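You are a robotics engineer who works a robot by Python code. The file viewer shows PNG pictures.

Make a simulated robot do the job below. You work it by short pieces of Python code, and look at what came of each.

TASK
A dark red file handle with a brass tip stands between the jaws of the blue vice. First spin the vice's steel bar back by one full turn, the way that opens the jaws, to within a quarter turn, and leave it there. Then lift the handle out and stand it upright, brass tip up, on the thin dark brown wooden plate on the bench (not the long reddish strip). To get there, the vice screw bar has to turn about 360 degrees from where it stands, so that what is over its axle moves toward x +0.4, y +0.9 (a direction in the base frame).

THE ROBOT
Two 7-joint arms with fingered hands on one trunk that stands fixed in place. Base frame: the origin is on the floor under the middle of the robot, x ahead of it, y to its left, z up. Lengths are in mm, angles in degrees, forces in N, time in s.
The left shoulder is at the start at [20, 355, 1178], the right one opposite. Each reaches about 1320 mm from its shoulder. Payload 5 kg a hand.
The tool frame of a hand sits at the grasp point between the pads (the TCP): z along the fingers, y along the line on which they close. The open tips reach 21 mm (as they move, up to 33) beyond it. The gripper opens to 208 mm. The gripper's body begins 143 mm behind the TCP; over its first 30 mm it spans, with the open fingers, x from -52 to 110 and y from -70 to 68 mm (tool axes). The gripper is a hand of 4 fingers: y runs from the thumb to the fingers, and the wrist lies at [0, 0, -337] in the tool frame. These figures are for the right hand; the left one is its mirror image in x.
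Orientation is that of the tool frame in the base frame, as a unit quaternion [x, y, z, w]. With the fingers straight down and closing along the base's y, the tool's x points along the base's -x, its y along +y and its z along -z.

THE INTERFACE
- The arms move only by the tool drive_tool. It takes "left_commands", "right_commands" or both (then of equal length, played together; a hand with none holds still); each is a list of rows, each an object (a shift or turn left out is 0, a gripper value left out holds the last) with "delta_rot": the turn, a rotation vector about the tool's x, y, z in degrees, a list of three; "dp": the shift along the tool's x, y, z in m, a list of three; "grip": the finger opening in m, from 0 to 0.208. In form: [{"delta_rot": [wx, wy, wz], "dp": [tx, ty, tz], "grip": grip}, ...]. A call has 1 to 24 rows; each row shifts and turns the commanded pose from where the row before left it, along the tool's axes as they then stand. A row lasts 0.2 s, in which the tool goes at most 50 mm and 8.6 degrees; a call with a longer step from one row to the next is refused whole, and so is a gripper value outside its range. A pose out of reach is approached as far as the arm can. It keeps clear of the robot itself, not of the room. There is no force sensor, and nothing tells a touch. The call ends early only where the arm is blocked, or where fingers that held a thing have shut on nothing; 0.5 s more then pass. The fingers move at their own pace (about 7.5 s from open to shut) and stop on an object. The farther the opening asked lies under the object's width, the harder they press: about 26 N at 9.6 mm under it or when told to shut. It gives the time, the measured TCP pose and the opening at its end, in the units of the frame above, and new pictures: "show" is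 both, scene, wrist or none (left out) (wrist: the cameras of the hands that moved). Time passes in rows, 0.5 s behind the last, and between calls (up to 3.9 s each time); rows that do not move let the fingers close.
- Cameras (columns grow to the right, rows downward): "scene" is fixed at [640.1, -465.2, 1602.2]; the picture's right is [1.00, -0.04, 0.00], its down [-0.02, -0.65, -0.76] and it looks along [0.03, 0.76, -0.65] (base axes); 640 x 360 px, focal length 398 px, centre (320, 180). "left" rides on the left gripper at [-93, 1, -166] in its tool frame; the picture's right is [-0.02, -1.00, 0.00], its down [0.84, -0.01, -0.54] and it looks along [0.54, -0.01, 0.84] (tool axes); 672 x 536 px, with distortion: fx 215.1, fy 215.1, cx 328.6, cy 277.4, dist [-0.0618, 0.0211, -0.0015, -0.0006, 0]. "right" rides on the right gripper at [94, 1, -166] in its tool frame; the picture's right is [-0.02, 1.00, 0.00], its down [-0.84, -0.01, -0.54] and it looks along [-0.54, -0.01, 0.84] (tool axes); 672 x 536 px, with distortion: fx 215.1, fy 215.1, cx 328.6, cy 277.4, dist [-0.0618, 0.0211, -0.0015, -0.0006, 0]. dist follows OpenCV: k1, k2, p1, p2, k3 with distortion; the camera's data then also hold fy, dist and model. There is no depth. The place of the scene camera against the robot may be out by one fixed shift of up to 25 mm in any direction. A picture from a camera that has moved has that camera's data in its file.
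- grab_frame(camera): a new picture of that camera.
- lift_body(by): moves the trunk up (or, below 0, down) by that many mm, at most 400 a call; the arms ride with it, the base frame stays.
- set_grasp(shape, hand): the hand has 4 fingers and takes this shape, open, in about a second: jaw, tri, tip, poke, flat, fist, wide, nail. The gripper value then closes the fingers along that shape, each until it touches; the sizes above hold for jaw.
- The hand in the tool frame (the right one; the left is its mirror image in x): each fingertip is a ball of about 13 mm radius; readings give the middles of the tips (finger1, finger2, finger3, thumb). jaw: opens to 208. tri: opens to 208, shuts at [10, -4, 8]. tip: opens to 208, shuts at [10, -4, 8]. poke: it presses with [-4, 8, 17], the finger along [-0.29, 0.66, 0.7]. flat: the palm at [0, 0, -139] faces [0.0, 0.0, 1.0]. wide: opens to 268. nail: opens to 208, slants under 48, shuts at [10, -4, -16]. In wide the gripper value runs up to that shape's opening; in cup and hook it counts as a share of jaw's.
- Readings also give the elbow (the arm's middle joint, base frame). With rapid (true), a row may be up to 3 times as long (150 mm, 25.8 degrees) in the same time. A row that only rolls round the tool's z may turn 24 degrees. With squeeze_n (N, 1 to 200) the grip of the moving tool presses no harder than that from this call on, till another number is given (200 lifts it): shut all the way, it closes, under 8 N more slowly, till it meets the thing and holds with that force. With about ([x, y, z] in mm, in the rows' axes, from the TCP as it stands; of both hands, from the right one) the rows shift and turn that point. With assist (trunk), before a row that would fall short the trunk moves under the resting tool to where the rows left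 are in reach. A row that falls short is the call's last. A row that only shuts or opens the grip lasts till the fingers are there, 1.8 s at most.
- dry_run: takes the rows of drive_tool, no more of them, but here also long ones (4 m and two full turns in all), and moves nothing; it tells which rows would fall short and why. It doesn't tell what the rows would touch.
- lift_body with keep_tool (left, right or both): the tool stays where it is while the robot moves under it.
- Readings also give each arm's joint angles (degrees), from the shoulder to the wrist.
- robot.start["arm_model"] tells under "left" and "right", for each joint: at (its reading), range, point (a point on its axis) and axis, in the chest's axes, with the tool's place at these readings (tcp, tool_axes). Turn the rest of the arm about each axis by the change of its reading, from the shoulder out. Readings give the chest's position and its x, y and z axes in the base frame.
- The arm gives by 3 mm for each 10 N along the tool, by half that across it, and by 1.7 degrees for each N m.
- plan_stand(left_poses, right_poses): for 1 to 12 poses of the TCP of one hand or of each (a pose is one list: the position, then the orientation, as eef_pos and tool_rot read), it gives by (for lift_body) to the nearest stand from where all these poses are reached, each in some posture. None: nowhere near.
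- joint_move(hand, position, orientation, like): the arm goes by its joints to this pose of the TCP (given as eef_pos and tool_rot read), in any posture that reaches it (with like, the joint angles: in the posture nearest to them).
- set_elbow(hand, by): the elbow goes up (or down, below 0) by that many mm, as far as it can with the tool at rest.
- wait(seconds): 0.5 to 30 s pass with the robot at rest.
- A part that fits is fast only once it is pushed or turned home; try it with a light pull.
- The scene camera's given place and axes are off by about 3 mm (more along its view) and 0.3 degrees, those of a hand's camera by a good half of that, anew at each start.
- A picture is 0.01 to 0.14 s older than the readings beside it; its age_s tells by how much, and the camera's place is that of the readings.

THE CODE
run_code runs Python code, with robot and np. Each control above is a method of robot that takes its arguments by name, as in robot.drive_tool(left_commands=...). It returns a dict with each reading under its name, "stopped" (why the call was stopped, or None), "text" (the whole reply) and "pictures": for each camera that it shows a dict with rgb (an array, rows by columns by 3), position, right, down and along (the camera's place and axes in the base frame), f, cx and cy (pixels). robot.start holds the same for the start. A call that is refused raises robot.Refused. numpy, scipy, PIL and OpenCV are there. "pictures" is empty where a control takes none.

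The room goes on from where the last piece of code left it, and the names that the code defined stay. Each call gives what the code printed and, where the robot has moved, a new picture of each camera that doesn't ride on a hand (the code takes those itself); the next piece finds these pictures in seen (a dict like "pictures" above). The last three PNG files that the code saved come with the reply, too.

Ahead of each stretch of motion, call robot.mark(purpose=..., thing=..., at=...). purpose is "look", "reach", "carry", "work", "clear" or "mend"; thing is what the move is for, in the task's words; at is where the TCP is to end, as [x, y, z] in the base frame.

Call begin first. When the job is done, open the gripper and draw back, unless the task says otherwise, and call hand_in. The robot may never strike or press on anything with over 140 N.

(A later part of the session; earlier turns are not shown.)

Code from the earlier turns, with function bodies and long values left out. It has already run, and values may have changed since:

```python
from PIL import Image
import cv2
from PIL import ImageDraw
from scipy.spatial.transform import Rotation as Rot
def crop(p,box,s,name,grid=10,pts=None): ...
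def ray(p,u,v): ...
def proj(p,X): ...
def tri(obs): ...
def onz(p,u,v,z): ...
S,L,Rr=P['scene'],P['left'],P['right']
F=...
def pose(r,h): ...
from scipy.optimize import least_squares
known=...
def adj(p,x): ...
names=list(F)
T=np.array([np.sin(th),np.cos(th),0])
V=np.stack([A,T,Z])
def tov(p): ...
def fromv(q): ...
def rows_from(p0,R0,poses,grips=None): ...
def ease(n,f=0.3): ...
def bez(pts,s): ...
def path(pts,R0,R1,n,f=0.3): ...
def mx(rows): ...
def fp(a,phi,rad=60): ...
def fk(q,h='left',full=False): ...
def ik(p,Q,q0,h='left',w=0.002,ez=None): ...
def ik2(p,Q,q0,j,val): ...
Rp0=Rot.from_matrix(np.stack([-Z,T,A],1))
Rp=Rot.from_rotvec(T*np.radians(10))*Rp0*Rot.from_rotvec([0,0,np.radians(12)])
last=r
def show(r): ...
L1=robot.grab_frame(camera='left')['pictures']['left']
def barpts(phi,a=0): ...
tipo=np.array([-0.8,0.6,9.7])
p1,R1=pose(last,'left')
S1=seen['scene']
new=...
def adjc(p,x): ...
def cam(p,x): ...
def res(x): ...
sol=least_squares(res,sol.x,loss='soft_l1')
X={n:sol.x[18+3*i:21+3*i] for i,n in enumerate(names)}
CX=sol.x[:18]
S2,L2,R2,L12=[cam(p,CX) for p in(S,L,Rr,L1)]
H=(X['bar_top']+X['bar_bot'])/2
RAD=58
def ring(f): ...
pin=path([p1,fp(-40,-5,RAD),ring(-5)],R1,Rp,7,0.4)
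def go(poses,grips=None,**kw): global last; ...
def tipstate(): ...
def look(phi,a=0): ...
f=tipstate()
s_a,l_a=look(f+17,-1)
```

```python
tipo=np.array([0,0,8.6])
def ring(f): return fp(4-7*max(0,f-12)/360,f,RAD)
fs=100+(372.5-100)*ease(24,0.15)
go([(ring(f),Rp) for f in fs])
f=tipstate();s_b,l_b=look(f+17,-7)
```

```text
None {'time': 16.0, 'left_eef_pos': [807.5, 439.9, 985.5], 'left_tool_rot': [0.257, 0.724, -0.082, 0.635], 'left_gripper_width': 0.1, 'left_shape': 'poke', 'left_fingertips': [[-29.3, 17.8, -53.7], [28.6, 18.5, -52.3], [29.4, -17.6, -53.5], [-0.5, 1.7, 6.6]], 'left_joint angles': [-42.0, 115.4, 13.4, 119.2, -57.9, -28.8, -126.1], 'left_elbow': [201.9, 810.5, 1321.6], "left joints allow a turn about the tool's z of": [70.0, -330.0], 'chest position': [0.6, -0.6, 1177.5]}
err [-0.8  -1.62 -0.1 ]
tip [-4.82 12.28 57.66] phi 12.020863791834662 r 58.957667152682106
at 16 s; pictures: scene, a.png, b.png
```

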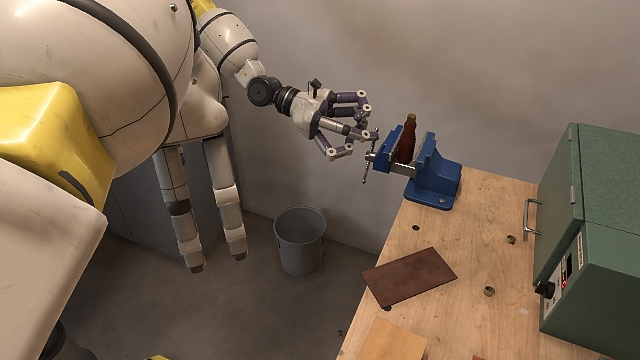

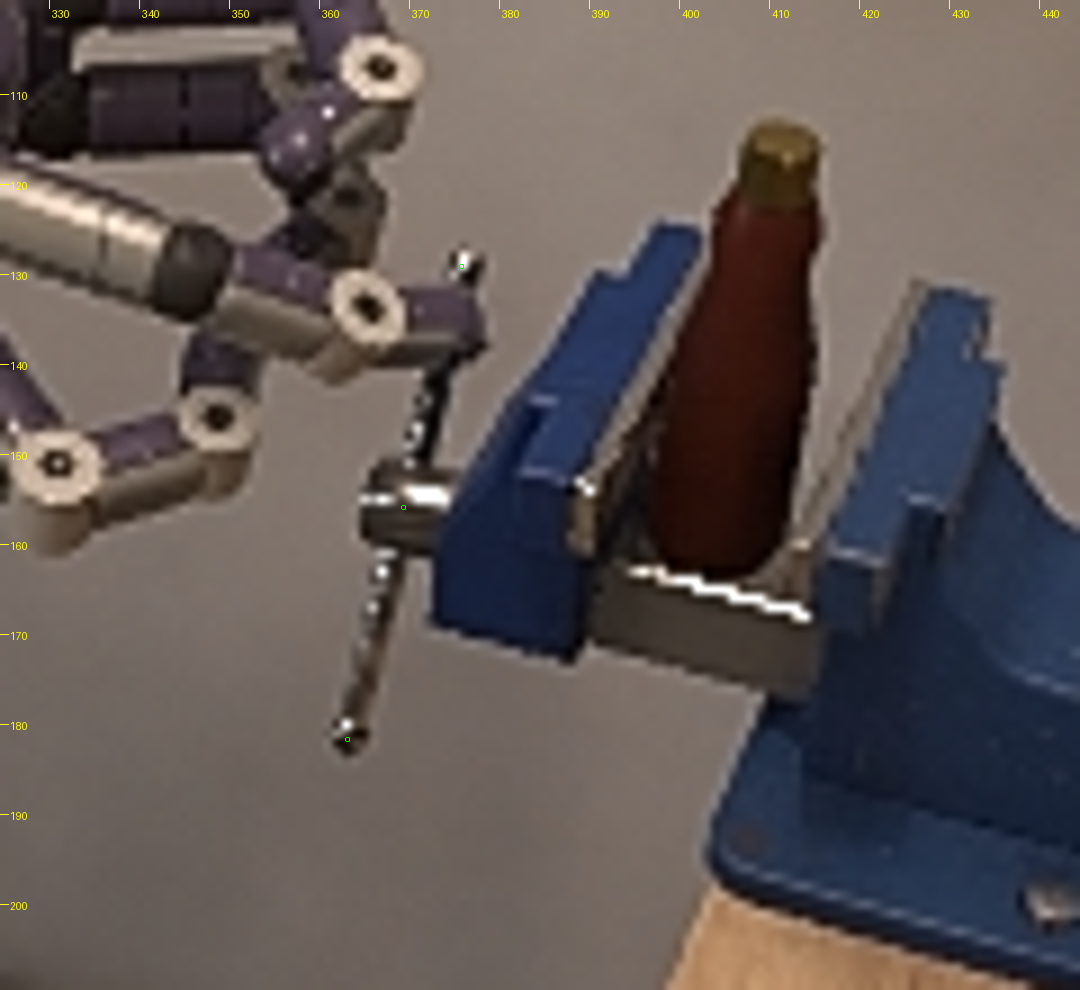

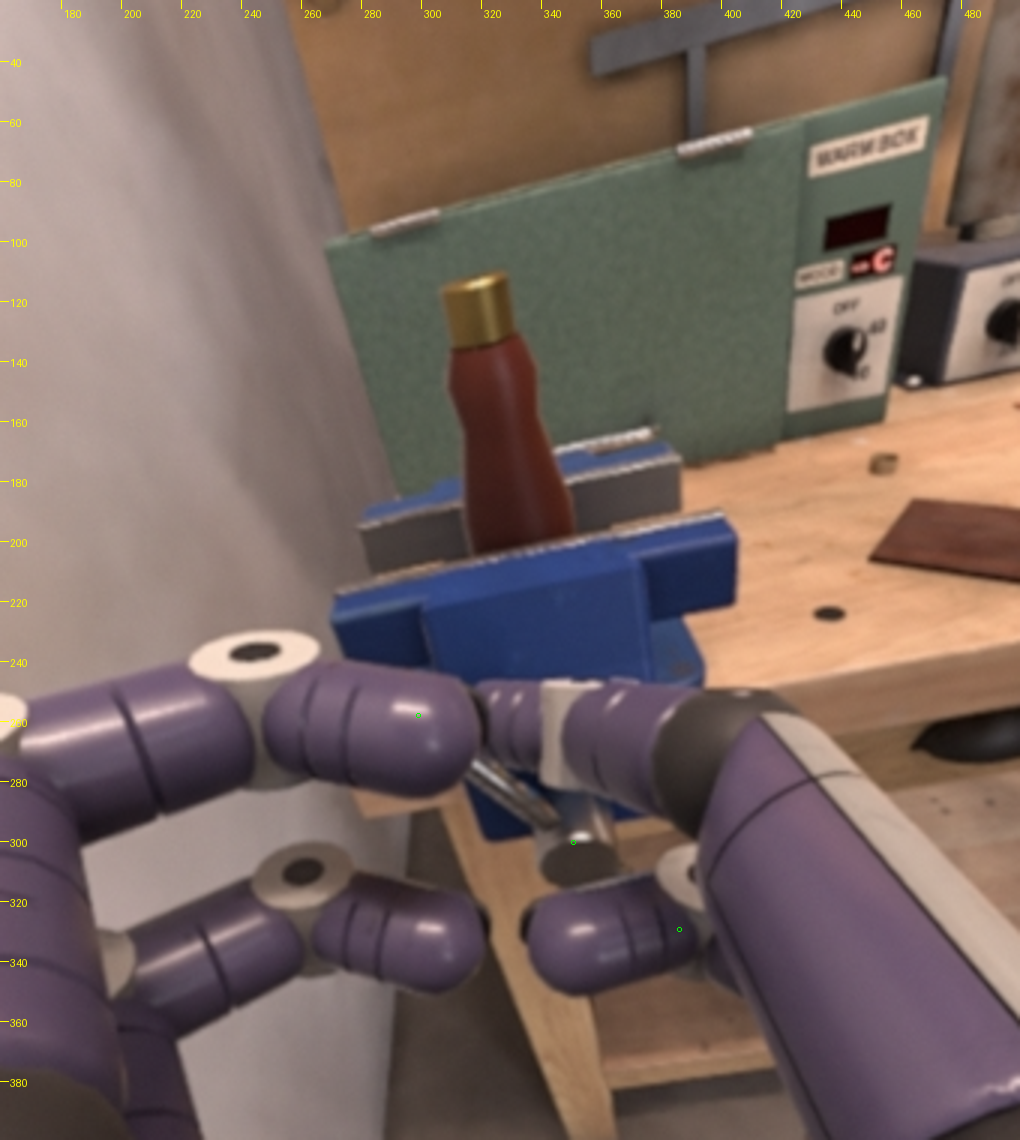

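```python
def shift(a,b,box):
    g=lambda p:cv2.GaussianBlur(p['rgb'].astype(np.float32),(0,0),.8)
    ga,gb=g(a),g(b);x0,y0,x1,y1=box;xx,yy=np.meshgrid(np.arange(x0,x1),np.arange(y0,y1))
    from scipy.ndimage import map_coordinates as mc
    f=lambda d:np.concatenate([(mc(gb[...,c],[yy+d[1],xx+d[0]],order=3)*d[2]-ga[y0:y1,x0:x1,c]).ravel() for c in range(3)])
    return least_squares(f,[-1,-.2,1]).x
for bx in[(404,110,422,124),(378,147,391,176)]: print(shift(S,s_a,bx),shift(S,s_b,bx))
lb=cam(l_b,CX)
tipX,e=tri([(S2,411.2,115.4),(lb,318,113.3)]);print(tipX,tov(tipX),e)
Rn=robot.grab_frame(camera='right')['pictures']['right']
# rectified view of the handle in the plane a = const
a0=tov(tipX)[0]
tt,zz=np.meshgrid(np.arange(40,-40,-.1),np.arange(165,65,-.1))
W=fromv(np.stack([np.full(tt.size,a0),tt.ravel(),zz.ravel()],1))
uv=proj(lb,W).astype(np.float32).reshape(*tt.shape,2)
im=Image.fromarray(cv2.remap(l_b['rgb'],uv[...,0],uv[...,1],cv2.INTER_CUBIC));d=ImageDraw.Draw(im)
for t in range(-30,40,10): d.line([(40-t)*10,0,(40-t)*10,1000],fill='yellow' if t==0 else 'gray');d.text(((40-t)*10+2,2),str(t))
for z in range(70,165,10): d.line([0,(165-z)*10,800,(165-z)*10],fill='gray');d.text((2,(165-z)*10),str(z))
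im.save('a.png')
```

```text
[-0.67  0.03  1.11] [-2.35 -0.38  1.04]
[-0.86 -0.24  1.1 ] [-2.   -0.38  1.02]
[ 891.8  384.2 1085.6] [ 88.87  -1.14 158.12] [0.4, 0.4]
at 16 s; pictures: a.png
```

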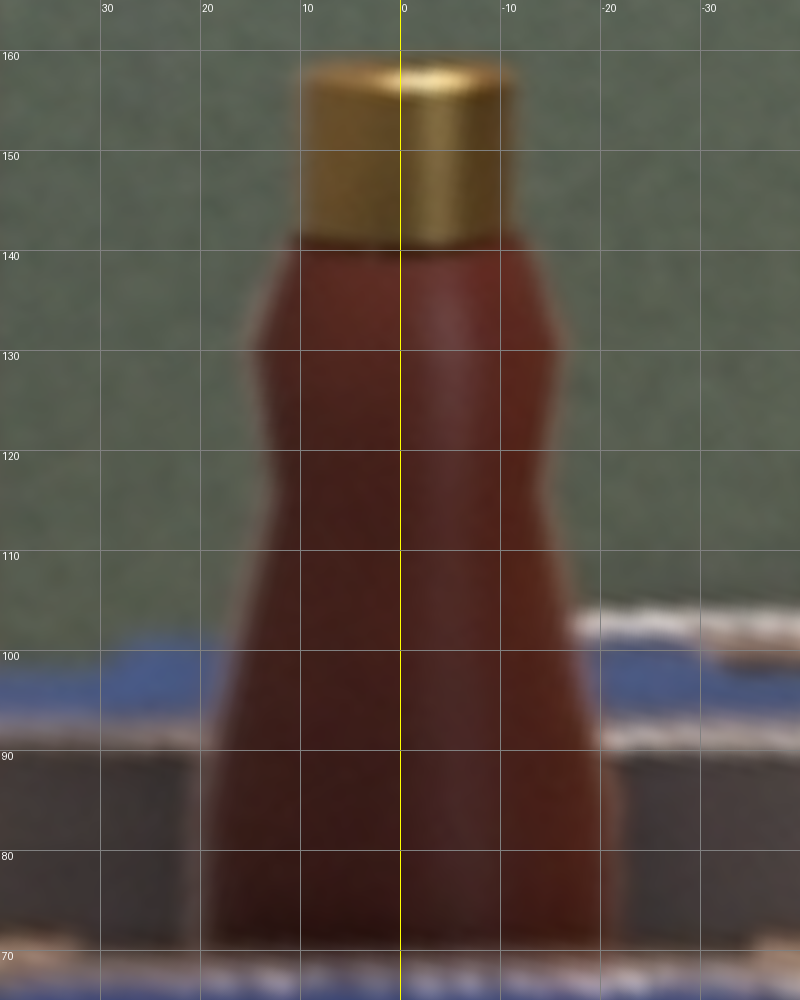

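```python
from scipy.ndimage import map_coordinates as mc
for bx in[(418,128,440,170),(400,180,465,215),(355,240,460,310)]: print('static',shift(S,s_a,bx),shift(S,s_b,bx),shift(S,S1,bx))
def prof(p,e0,e1,w=6):
    e0,e1=np.array(e0,float),np.array(e1,float);s=np.linspace(0,1,200)[:,None];o=np.arange(-w,w,.05)
    pts=e0+(e1-e0)*s;img=p['rgb'].astype(float)
    img=img/img[60:100,440:500].mean((0,1))
    return o,np.stack([mc(img[...,c],[pts[:,1:2]+0*o,pts[:,0:1]+o],order=1).mean(0) for c in range(3)],1)
def eshift(a,b,e0,e1,w=2.5):
    o,pa=prof(a,e0,e1,14);o,pb=prof(b,e0,e1,14);m=np.where(abs(o)<w)[0]
    c=[(((pa[m]-pb[m+k])**2).sum(),k*.05) for k in range(-80,20)];return round(min(c)[1],2)
s_c=robot.grab_frame(camera='scene')['pictures']['scene']
for n,e0,e1,w in[('jaw left top',(392,131.5),(385.5,142.5),2.5),('jaw slope',(384,144.5),(378,154),2.5),('jaw plate',(404,128),(392,150),2),('handle right',(417.5,127),(416.3,146),2.5),('handle low left',(400,150),(399.5,160),2),('handle top',(413.5,115),(412.5,124),8),('jaw back',(393,163),(390.8,172),2.5),('jaw far',(399,126),(397,130),2)]:
    print(n,[eshift(S,b,e0,e1,w) for b in(S1,s_a,s_b,s_c)])
la=cam(l_a,CX)
crop(l_a,(280,90,510,260),6,'a.png');crop(l_b,(255,160,425,320),7,'b.png')
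```

```text
static [-0.01 -0.02  1.03] [ 0.05 -0.02  1.01] [0.04 0.01 1.01]
static [-0.01 -0.01  1.  ] [-0.01 -0.01  1.  ] [-0.02 -0.01  1.  ]
static [ 0.03 -0.    1.  ] [ 0.03 -0.    1.  ] [0. 0. 1.]
jaw left top [0.0, -0.65, -2.45, -2.45]
jaw slope [0.05, -3.15, -2.3, -2.25]
jaw plate [-0.05, -0.6, -2.6, -2.6]
handle right [0.0, -0.55, -2.4, -2.4]
handle low left [0.0, -0.4, -2.25, -2.25]
handle top [0.0, -0.6, -2.4, -2.4]
jaw back [0.0, -0.5, -2.5, -2.45]
jaw far [0.0, -0.6, -2.3, -2.3]
at 16 s; pictures: a.png, b.png
```

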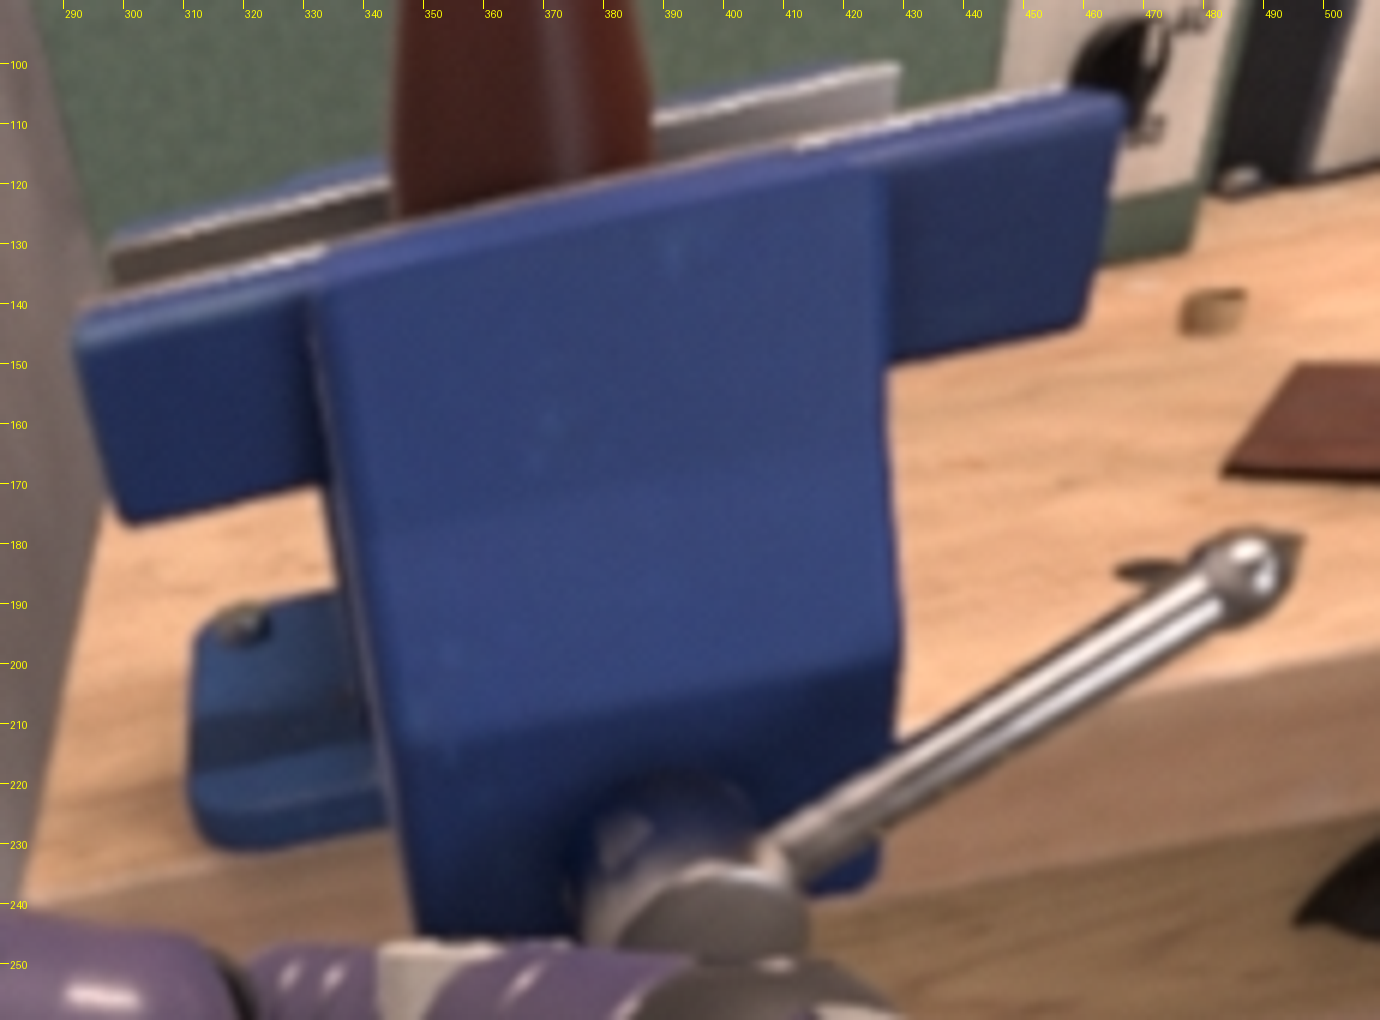

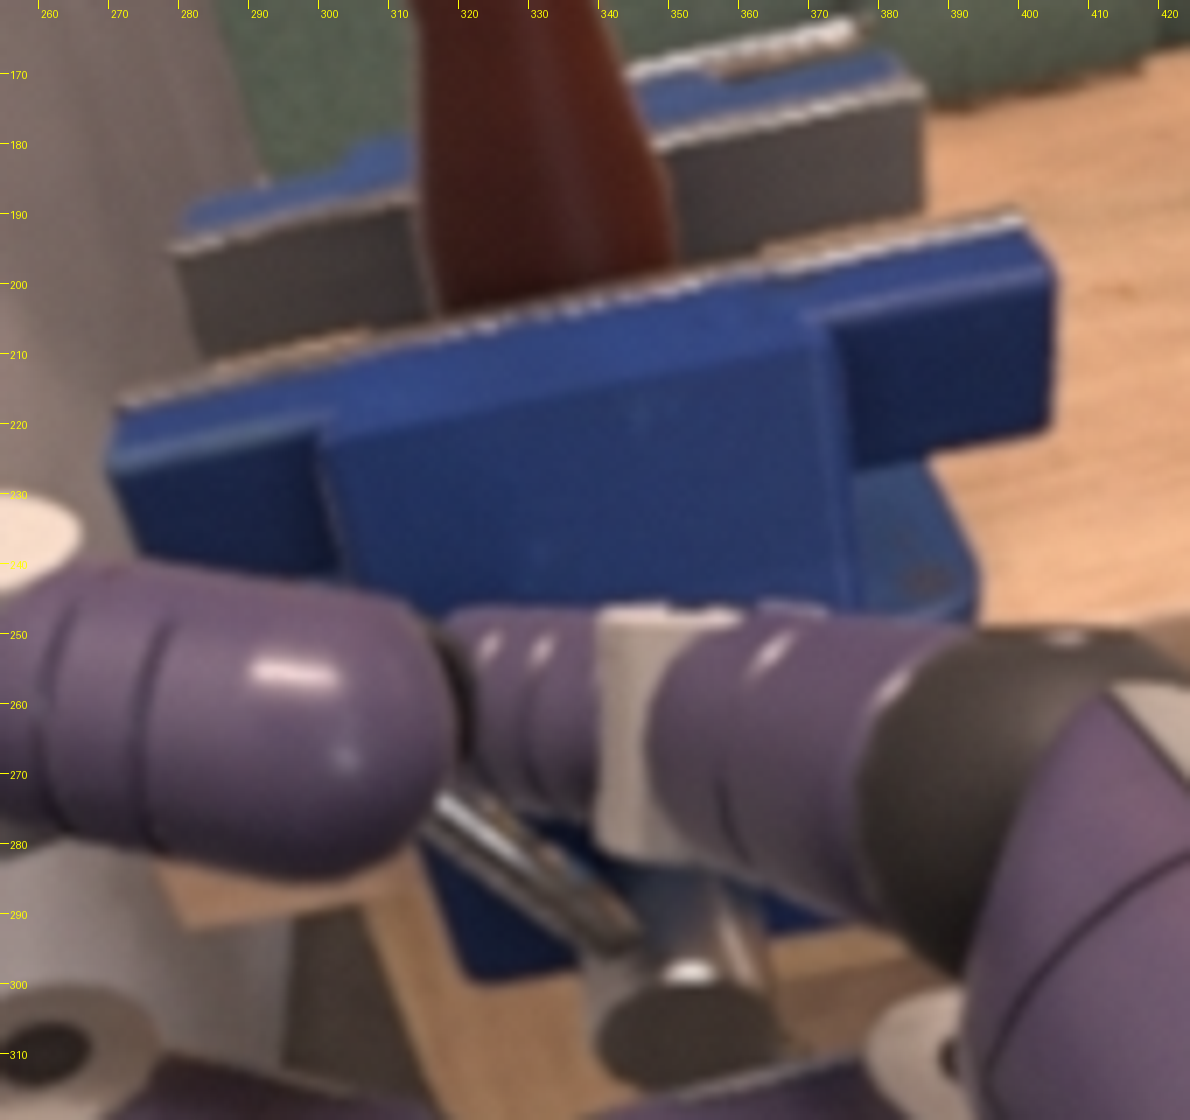

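```python
Rg=Rot.from_rotvec(T*np.radians(10))*Rp0
pino=np.array([29,0,0.])
neck=fromv([89.3,-0.5,117])
pg=neck-Rg.apply(pino)
pre=pg-Rg.apply([0,0,130])
p,R=pose(last,'left')
ps=path([p,p+np.array([-28,-14,0])@V,pre+np.array([-8,0,-50])@V,pre],R,Rg,8,0.35)
plate=np.mean([X['pl%d'%i] for i in(1,2,3,4)],0);print(plate,tov(plate),tov(pre))
Rpl=Rot.from_rotvec([0,0,np.radians(-15)])*Rg
ppl=plate+[0,0,99]-Rpl.apply(pino)
print(robot.dry_run(left_commands=rows_from(p,R,ps+[(pg,Rg),(pg+[0,0,95],Rg)]+path([pg+[0,0,95],ppl+[0,0,150]],Rg,Rpl,6)+[(ppl,Rpl),(ppl-Rpl.apply([0,0,120]),Rpl)]))['text'])
q=np.array(last['left_joint angles'])
for a,B in[(pre,Rg),(pg,Rg),(pg+[0,0,95],Rg),(ppl+[0,0,150],Rpl),(ppl,Rpl),(ppl-Rpl.apply([0,0,120]),Rpl)]:
    q,e=ik(a,B,q);pts=fk(q,full=True)[2];print(q.round(0),pts[3].round(0),pts[5].round(0))
robot.mark(purpose="clear",thing="the vice's steel bar",at=[float(v) for v in pre])
go(ps)
robot.mark(purpose="reach",thing="the dark red file handle",at=[float(v) for v in pg])
last=robot.set_grasp(shape='jaw',hand='left');show(last)
s_d,l_d=look(29.6,-6.5)
```

```text
[846.98  55.17 886.49] [ 196.66 -315.22  -40.99] [-33.69  -0.5  168.13]
every row is in reach
left fingertips at the last pose, as now bent (base frame): [[741.0, 177.0, 1072.0], [733.0, 184.0, 1015.0], [709.0, 157.0, 1015.0], [771.0, 129.0, 1034.0]]
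[ -21.  115.    4.  125.  -47.  -20. -120.] [ 132.  819. 1365.] [ 486.  589. 1154.]
[ -43.  129.   21.  112.  -46.  -27. -111.] [ 271.  746. 1393.] [ 600.  532. 1132.]
[ -33.  130.   20.  112.  -42.  -20. -109.] [ 234.  740. 1439.] [ 600.  532. 1227.]
[ -42.  154.   33.  115.  -31.  -31. -108.] [ 356.  560. 1504.] [ 603.  273. 1223.]
[ -56.  156.   31.  114.  -37.  -43. -112.] [ 430.  547. 1416.] [ 603.  273. 1073.]
[ -48.  146.   24.  127.  -41.  -44. -115.] [ 361.  631. 1441.] [ 515.  351. 1093.]
None {'time': 18.1, 'left_eef_pos': [783.5, 441.5, 1093.7], 'left_tool_rot': [0.176, 0.745, -0.146, 0.626], 'left_gripper_width': 0.1, 'left_shape': 'poke', 'left_fingertips': [[-29.3, 17.8, -53.7], [28.6, 18.5, -52.3], [29.4, -17.6, -53.5], [-0.1, 0.3, 7.9]], 'left_joint angles': [-20.9, 113.6, 4.9, 124.8, -44.8, -19.8, -122.3], 'left_elbow': [128.6, 819.5, 1358.9], "left joints allow a turn about the tool's z of": [80.0, -360.0], 'chest position': [0.7, -0.5, 1177.5]}
err [ 0.91  1.66 -1.91]
None {'time': 19.0, 'left_eef_pos': [783.2, 441.6, 1093.6], 'left_tool_rot': [0.176, 0.745, -0.147, 0.627], 'left_gripper_width': 193.3, 'left_shape': 'jaw', 'left_fingertips': [[-29.6, 109.4, 9.6], [28.8, 109.8, 10.1], [29.3, -110.2, 9.9], [-26.9, -111.7, 10.3]], 'left_joint angles': [-21.1, 113.3, 5.0, 124.8, -45.1, -19.9, -122.3], 'left_elbow': [128.4, 822.1, 1357.9], 'chest position': [0.6, -0.5, 1177.5]}
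at 19 s; pictures: scene, a.png, b.png
```

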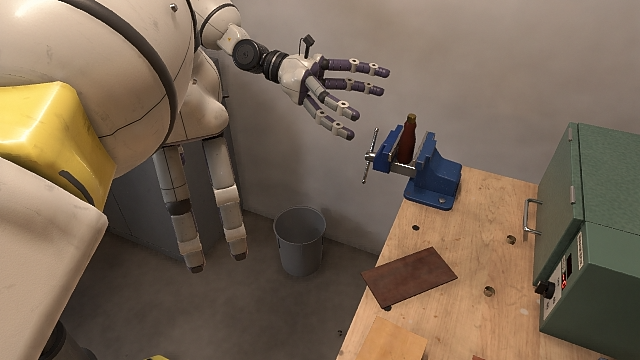

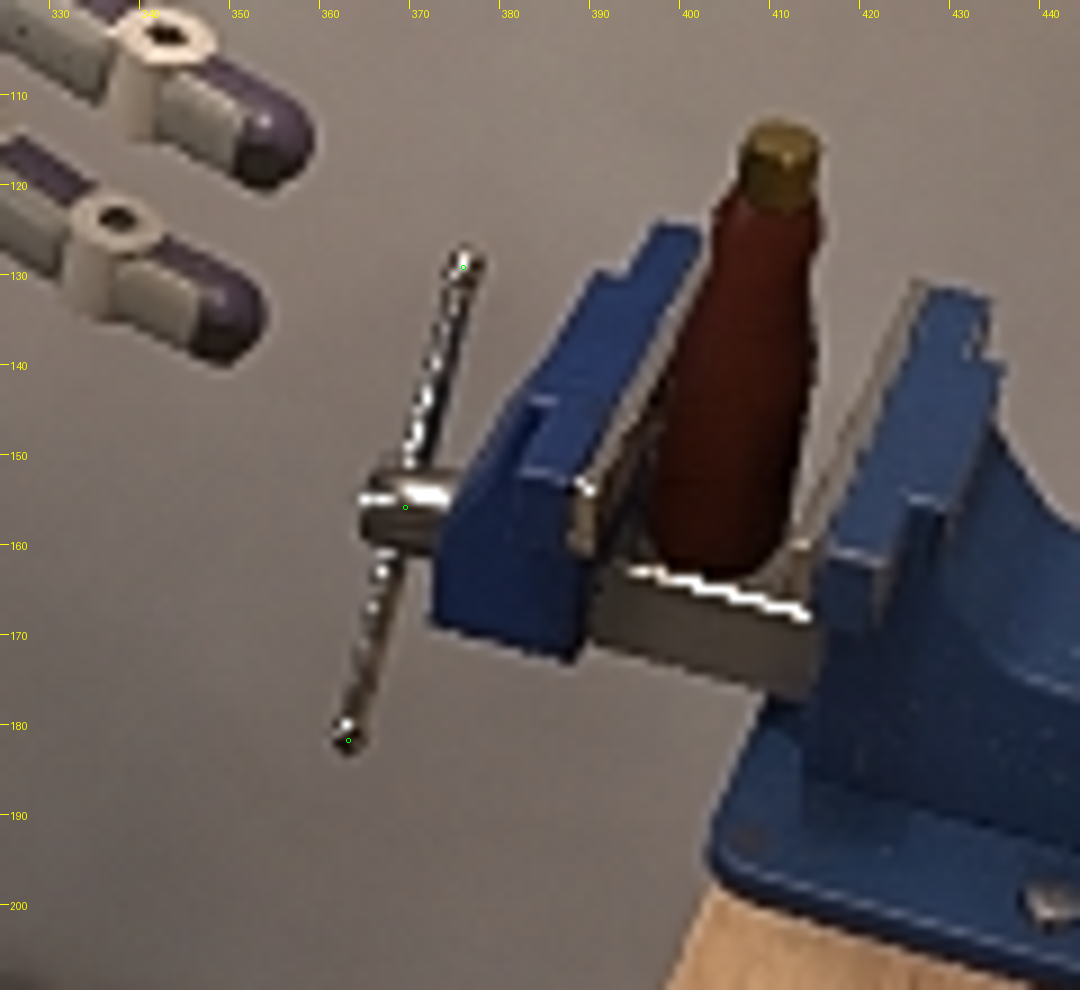

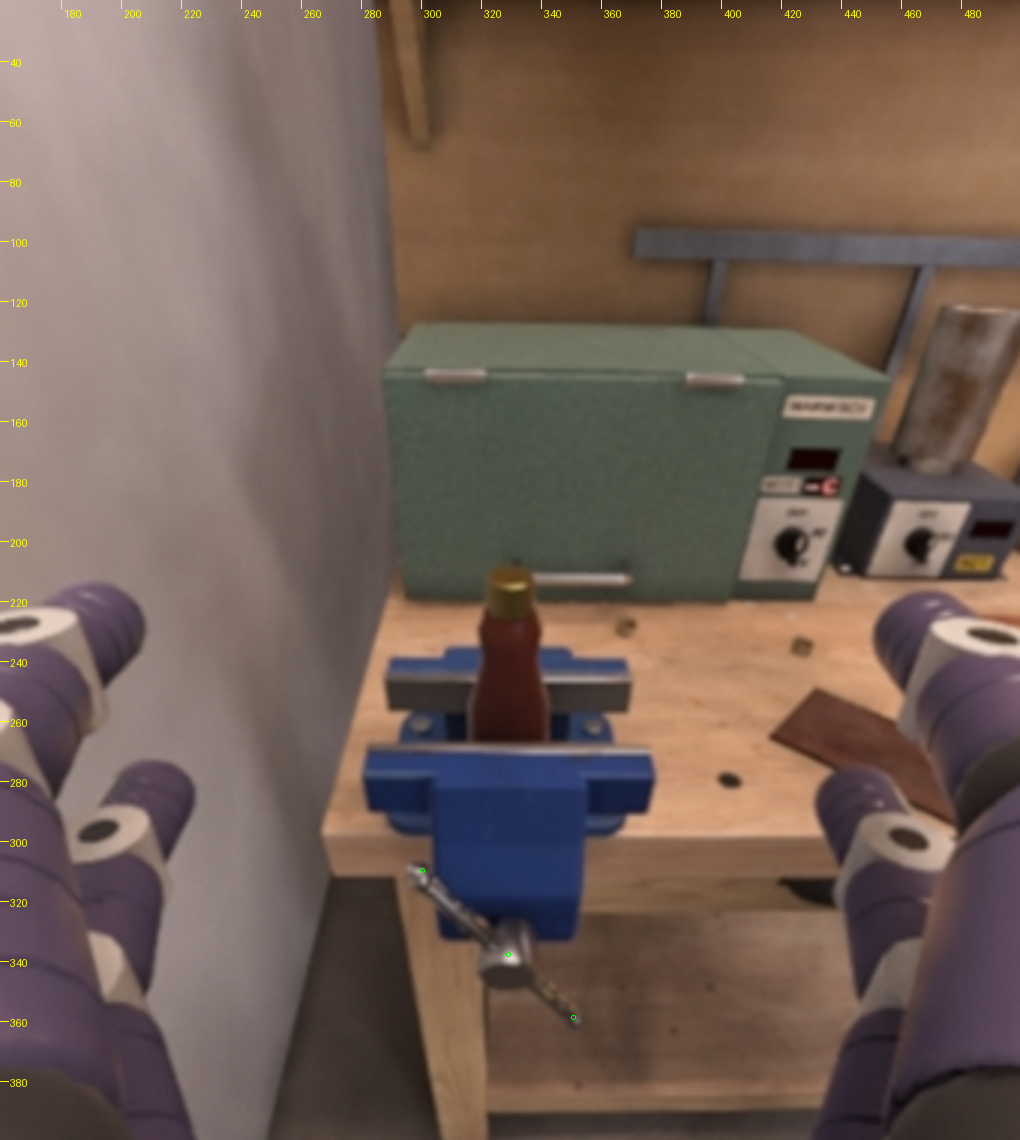

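```python
ld=cam(l_d,CX);print(tov(tri([(S2,411.4,115.4),(lb,318,113.3),(ld,329.7,211)])[0]))
p,R=pose(last,'left')
ps=path([p,pg],R,Rg,20,0.35)
go(ps+[ps[-1]],[0.046]*21)
s_e=robot.grab_frame(camera='scene')['pictures']['scene'];l_e=robot.grab_frame(camera='left')['pictures']['left'];r_e=robot.grab_frame(camera='right')['pictures']['right']
p,R=pose(last,'left');print(tov(p+R.apply(last['left_fingertips'])))
crop(s_e,(350,70,460,180),9,'a.png');crop(l_e,(200,190,460,420),4,'b.png',grid=20)
```

```text
[ 89.14  -0.11 157.72]
None {'time': 26.4, 'left_eef_pos': [895.1, 383.3, 1073.3], 'left_tool_rot': [0.177, 0.746, -0.148, 0.625], 'left_gripper_width': 45.4, 'left_shape': 'jaw', 'left_fingertips': [[-29.2, 35.0, 8.9], [29.0, 36.8, 8.9], [28.7, -34.8, 8.1], [-30.1, -35.9, 7.9]], 'left_joint angles': [-44.8, 126.0, 24.3, 112.7, -43.7, -25.4, -116.0], 'left_elbow': [261.9, 758.0, 1375.7], "left joints allow a turn about the tool's z of": [80.0, -330.0], 'chest position': [-0.8, 0.0, 1179.1]}
err [-1.87  0.99  0.26]
[[106.09  34.54 173.02]
 [ 95.89  36.36 115.73]
 [ 95.18 -35.24 116.13]
 [105.29 -36.36 174.05]]
at 26 s; pictures: scene, a.png, b.png
```

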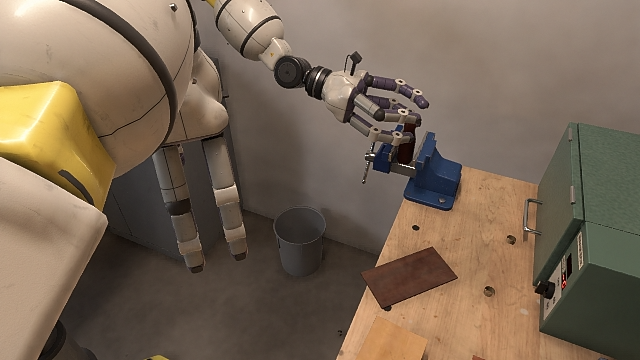

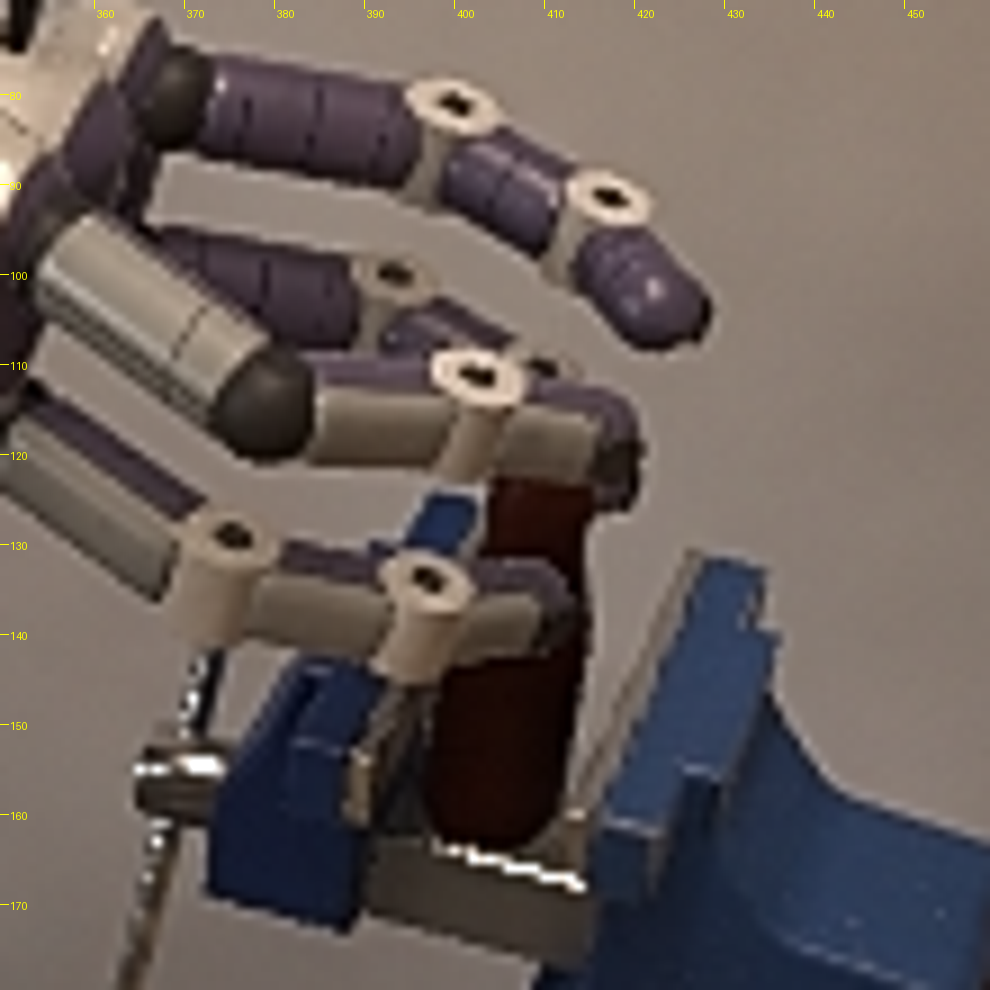

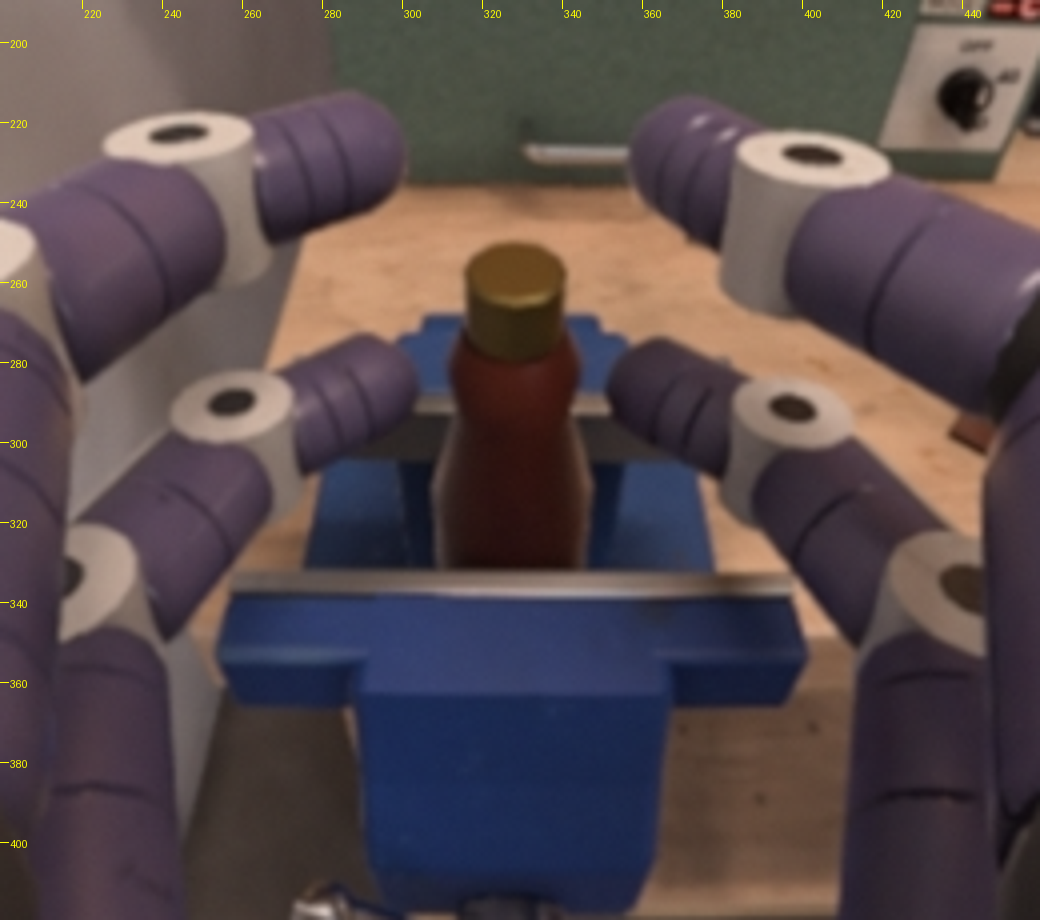

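```python
le=cam(l_e,CX);hx=tov(tri([(S2,411.4,115.4),(lb,318,113.3),(ld,329.7,211),(le,328.3,258)])[0]);print(hx)
p,R=pose(last,'left')
tg=p+np.array([-5.5,-0.5,0.5])@V
go([(p+(tg-p)*.5,R),(tg,R),(tg,R),(tg,R),(tg,R)],[0.040,0.035,0.015,0.015,0.015],squeeze_n=20)
def pics():
    return [robot.grab_frame(camera=c)['pictures'][c] for c in('scene','left','right')]
s_f,l_f,r_f=pics()
p,R=pose(last,'left');print(tov(p+R.apply(last['left_fingertips'])));pgrasp,Rgrasp=p,R
crop(s_f,(350,70,460,180),9,'a.png');crop(l_f,(200,190,460,420),4,'b.png',grid=20)
```

```text
[ 88.38  -0.15 157.32]
None {'time': 29.2, 'left_eef_pos': [890.9, 385.1, 1073.6], 'left_tool_rot': [0.176, 0.745, -0.147, 0.626], 'left_gripper_width': 19.1, 'left_shape': 'jaw', 'left_fingertips': [[-29.3, 8.7, 2.5], [29.0, 21.9, 6.8], [28.5, -24.6, 6.9], [-30.2, -11.7, 4.8]], 'left_joint angles': [-44.2, 125.5, 23.8, 113.2, -43.8, -25.4, -116.3], 'left_elbow': [257.9, 764.2, 1373.6], "left joints allow a turn about the tool's z of": [80.0, -330.0], 'chest position': [-0.9, 0.1, 1179.1]}
err [ 0.94 -0.22 -0.2 ]
[[ 95.16   7.95 174.56]
 [ 89.29  21.21 116.41]
 [ 89.62 -25.29 116.83]
 [ 97.64 -12.44 175.02]]
at 29 s; pictures: scene, a.png, b.png
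```

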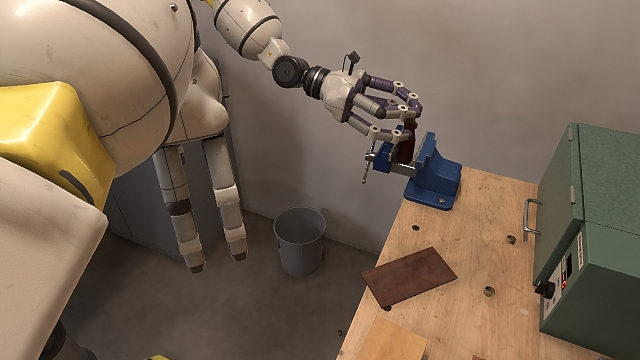

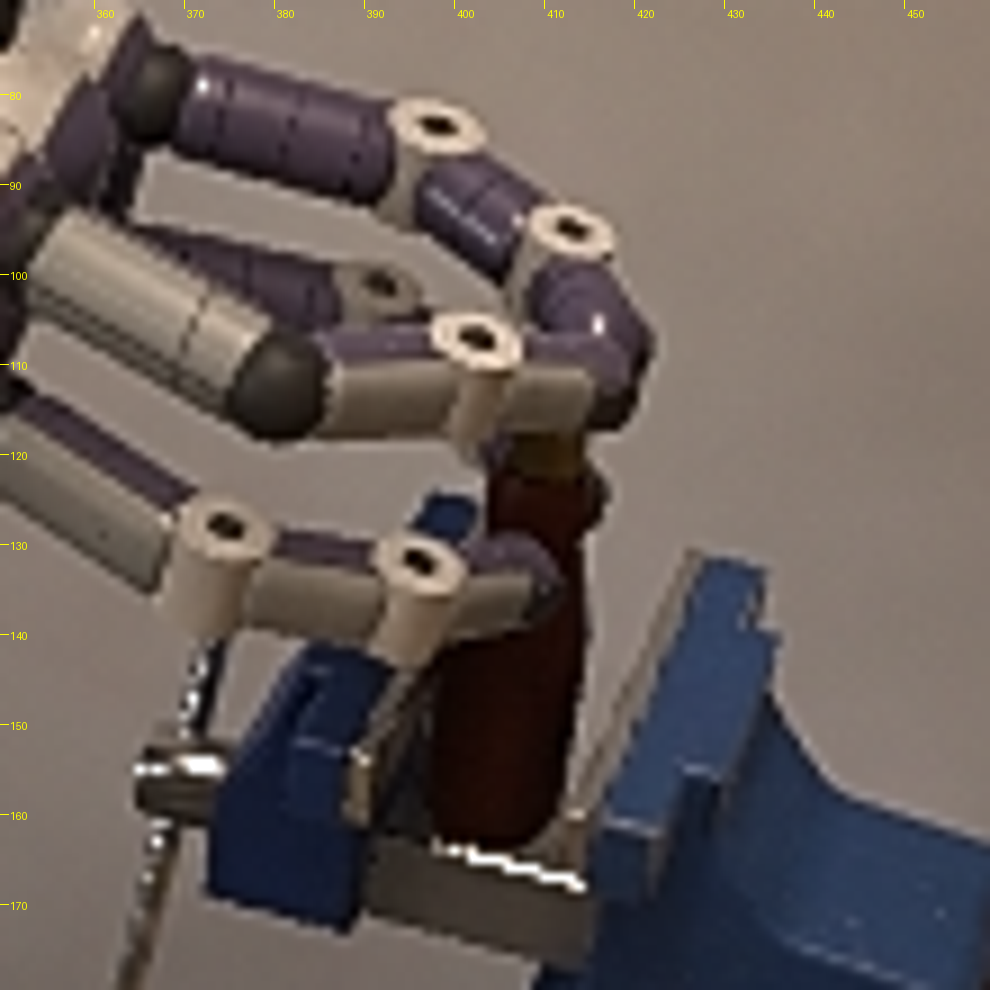

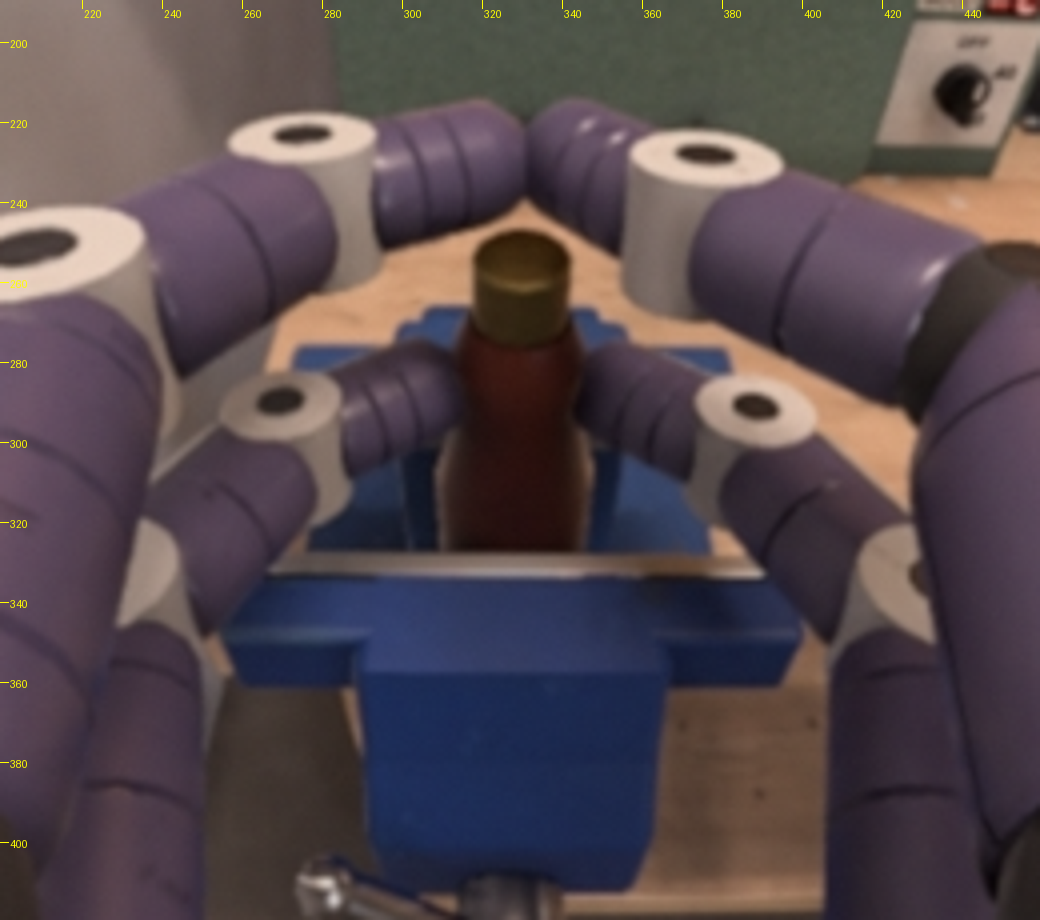

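```python
pino=np.array([28.8,-1.3,6.5])
ppl=plate+[0,0,99]-Rpl.apply(pino)
robot.mark(purpose="carry",thing="the dark red file handle",at=[float(v) for v in ppl])
p,R=pose(last,'left')
up=p+np.array([4.5,0,92])@V
go(path([p,p+np.array([4.5,0,18])@V,up-[0,0,30],up],R,R,9,0.4))
s_g,l_g,r_g=pics()
p,R=pose(last,'left');print(tov(p+R.apply(last['left_fingertips'])))
crop(s_g,(360,50,470,175),9,'a.png');crop(l_g,(200,190,460,420),4,'b.png',grid=20);crop(r_g,(370,340,470,440),10,'c.png')
```

```text
None {'time': 31.5, 'left_eef_pos': [895.8, 382.5, 1163.8], 'left_tool_rot': [0.176, 0.745, -0.147, 0.626], 'left_gripper_width': 20.9, 'left_shape': 'jaw', 'left_fingertips': [[-28.2, 16.2, 6.3], [29.0, 21.9, 6.8], [29.1, -25.8, 8.3], [-30.3, -17.3, 6.2]], 'left_joint angles': [-34.6, 128.0, 21.9, 112.5, -38.8, -19.2, -114.6], 'left_elbow': [233.8, 746.3, 1423.4], "left joints allow a turn about the tool's z of": [90.0, -360.0], 'chest position': [-1.0, 0.1, 1179.0]}
err [ 0.88 -0.58 -1.8 ]
[[104.23  15.34 263.03]
 [ 94.83  21.09 206.61]
 [ 96.44 -26.61 206.19]
 [104.6  -18.16 265.07]]
at 32 s; pictures: scene, a.png, b.png, c.png
```

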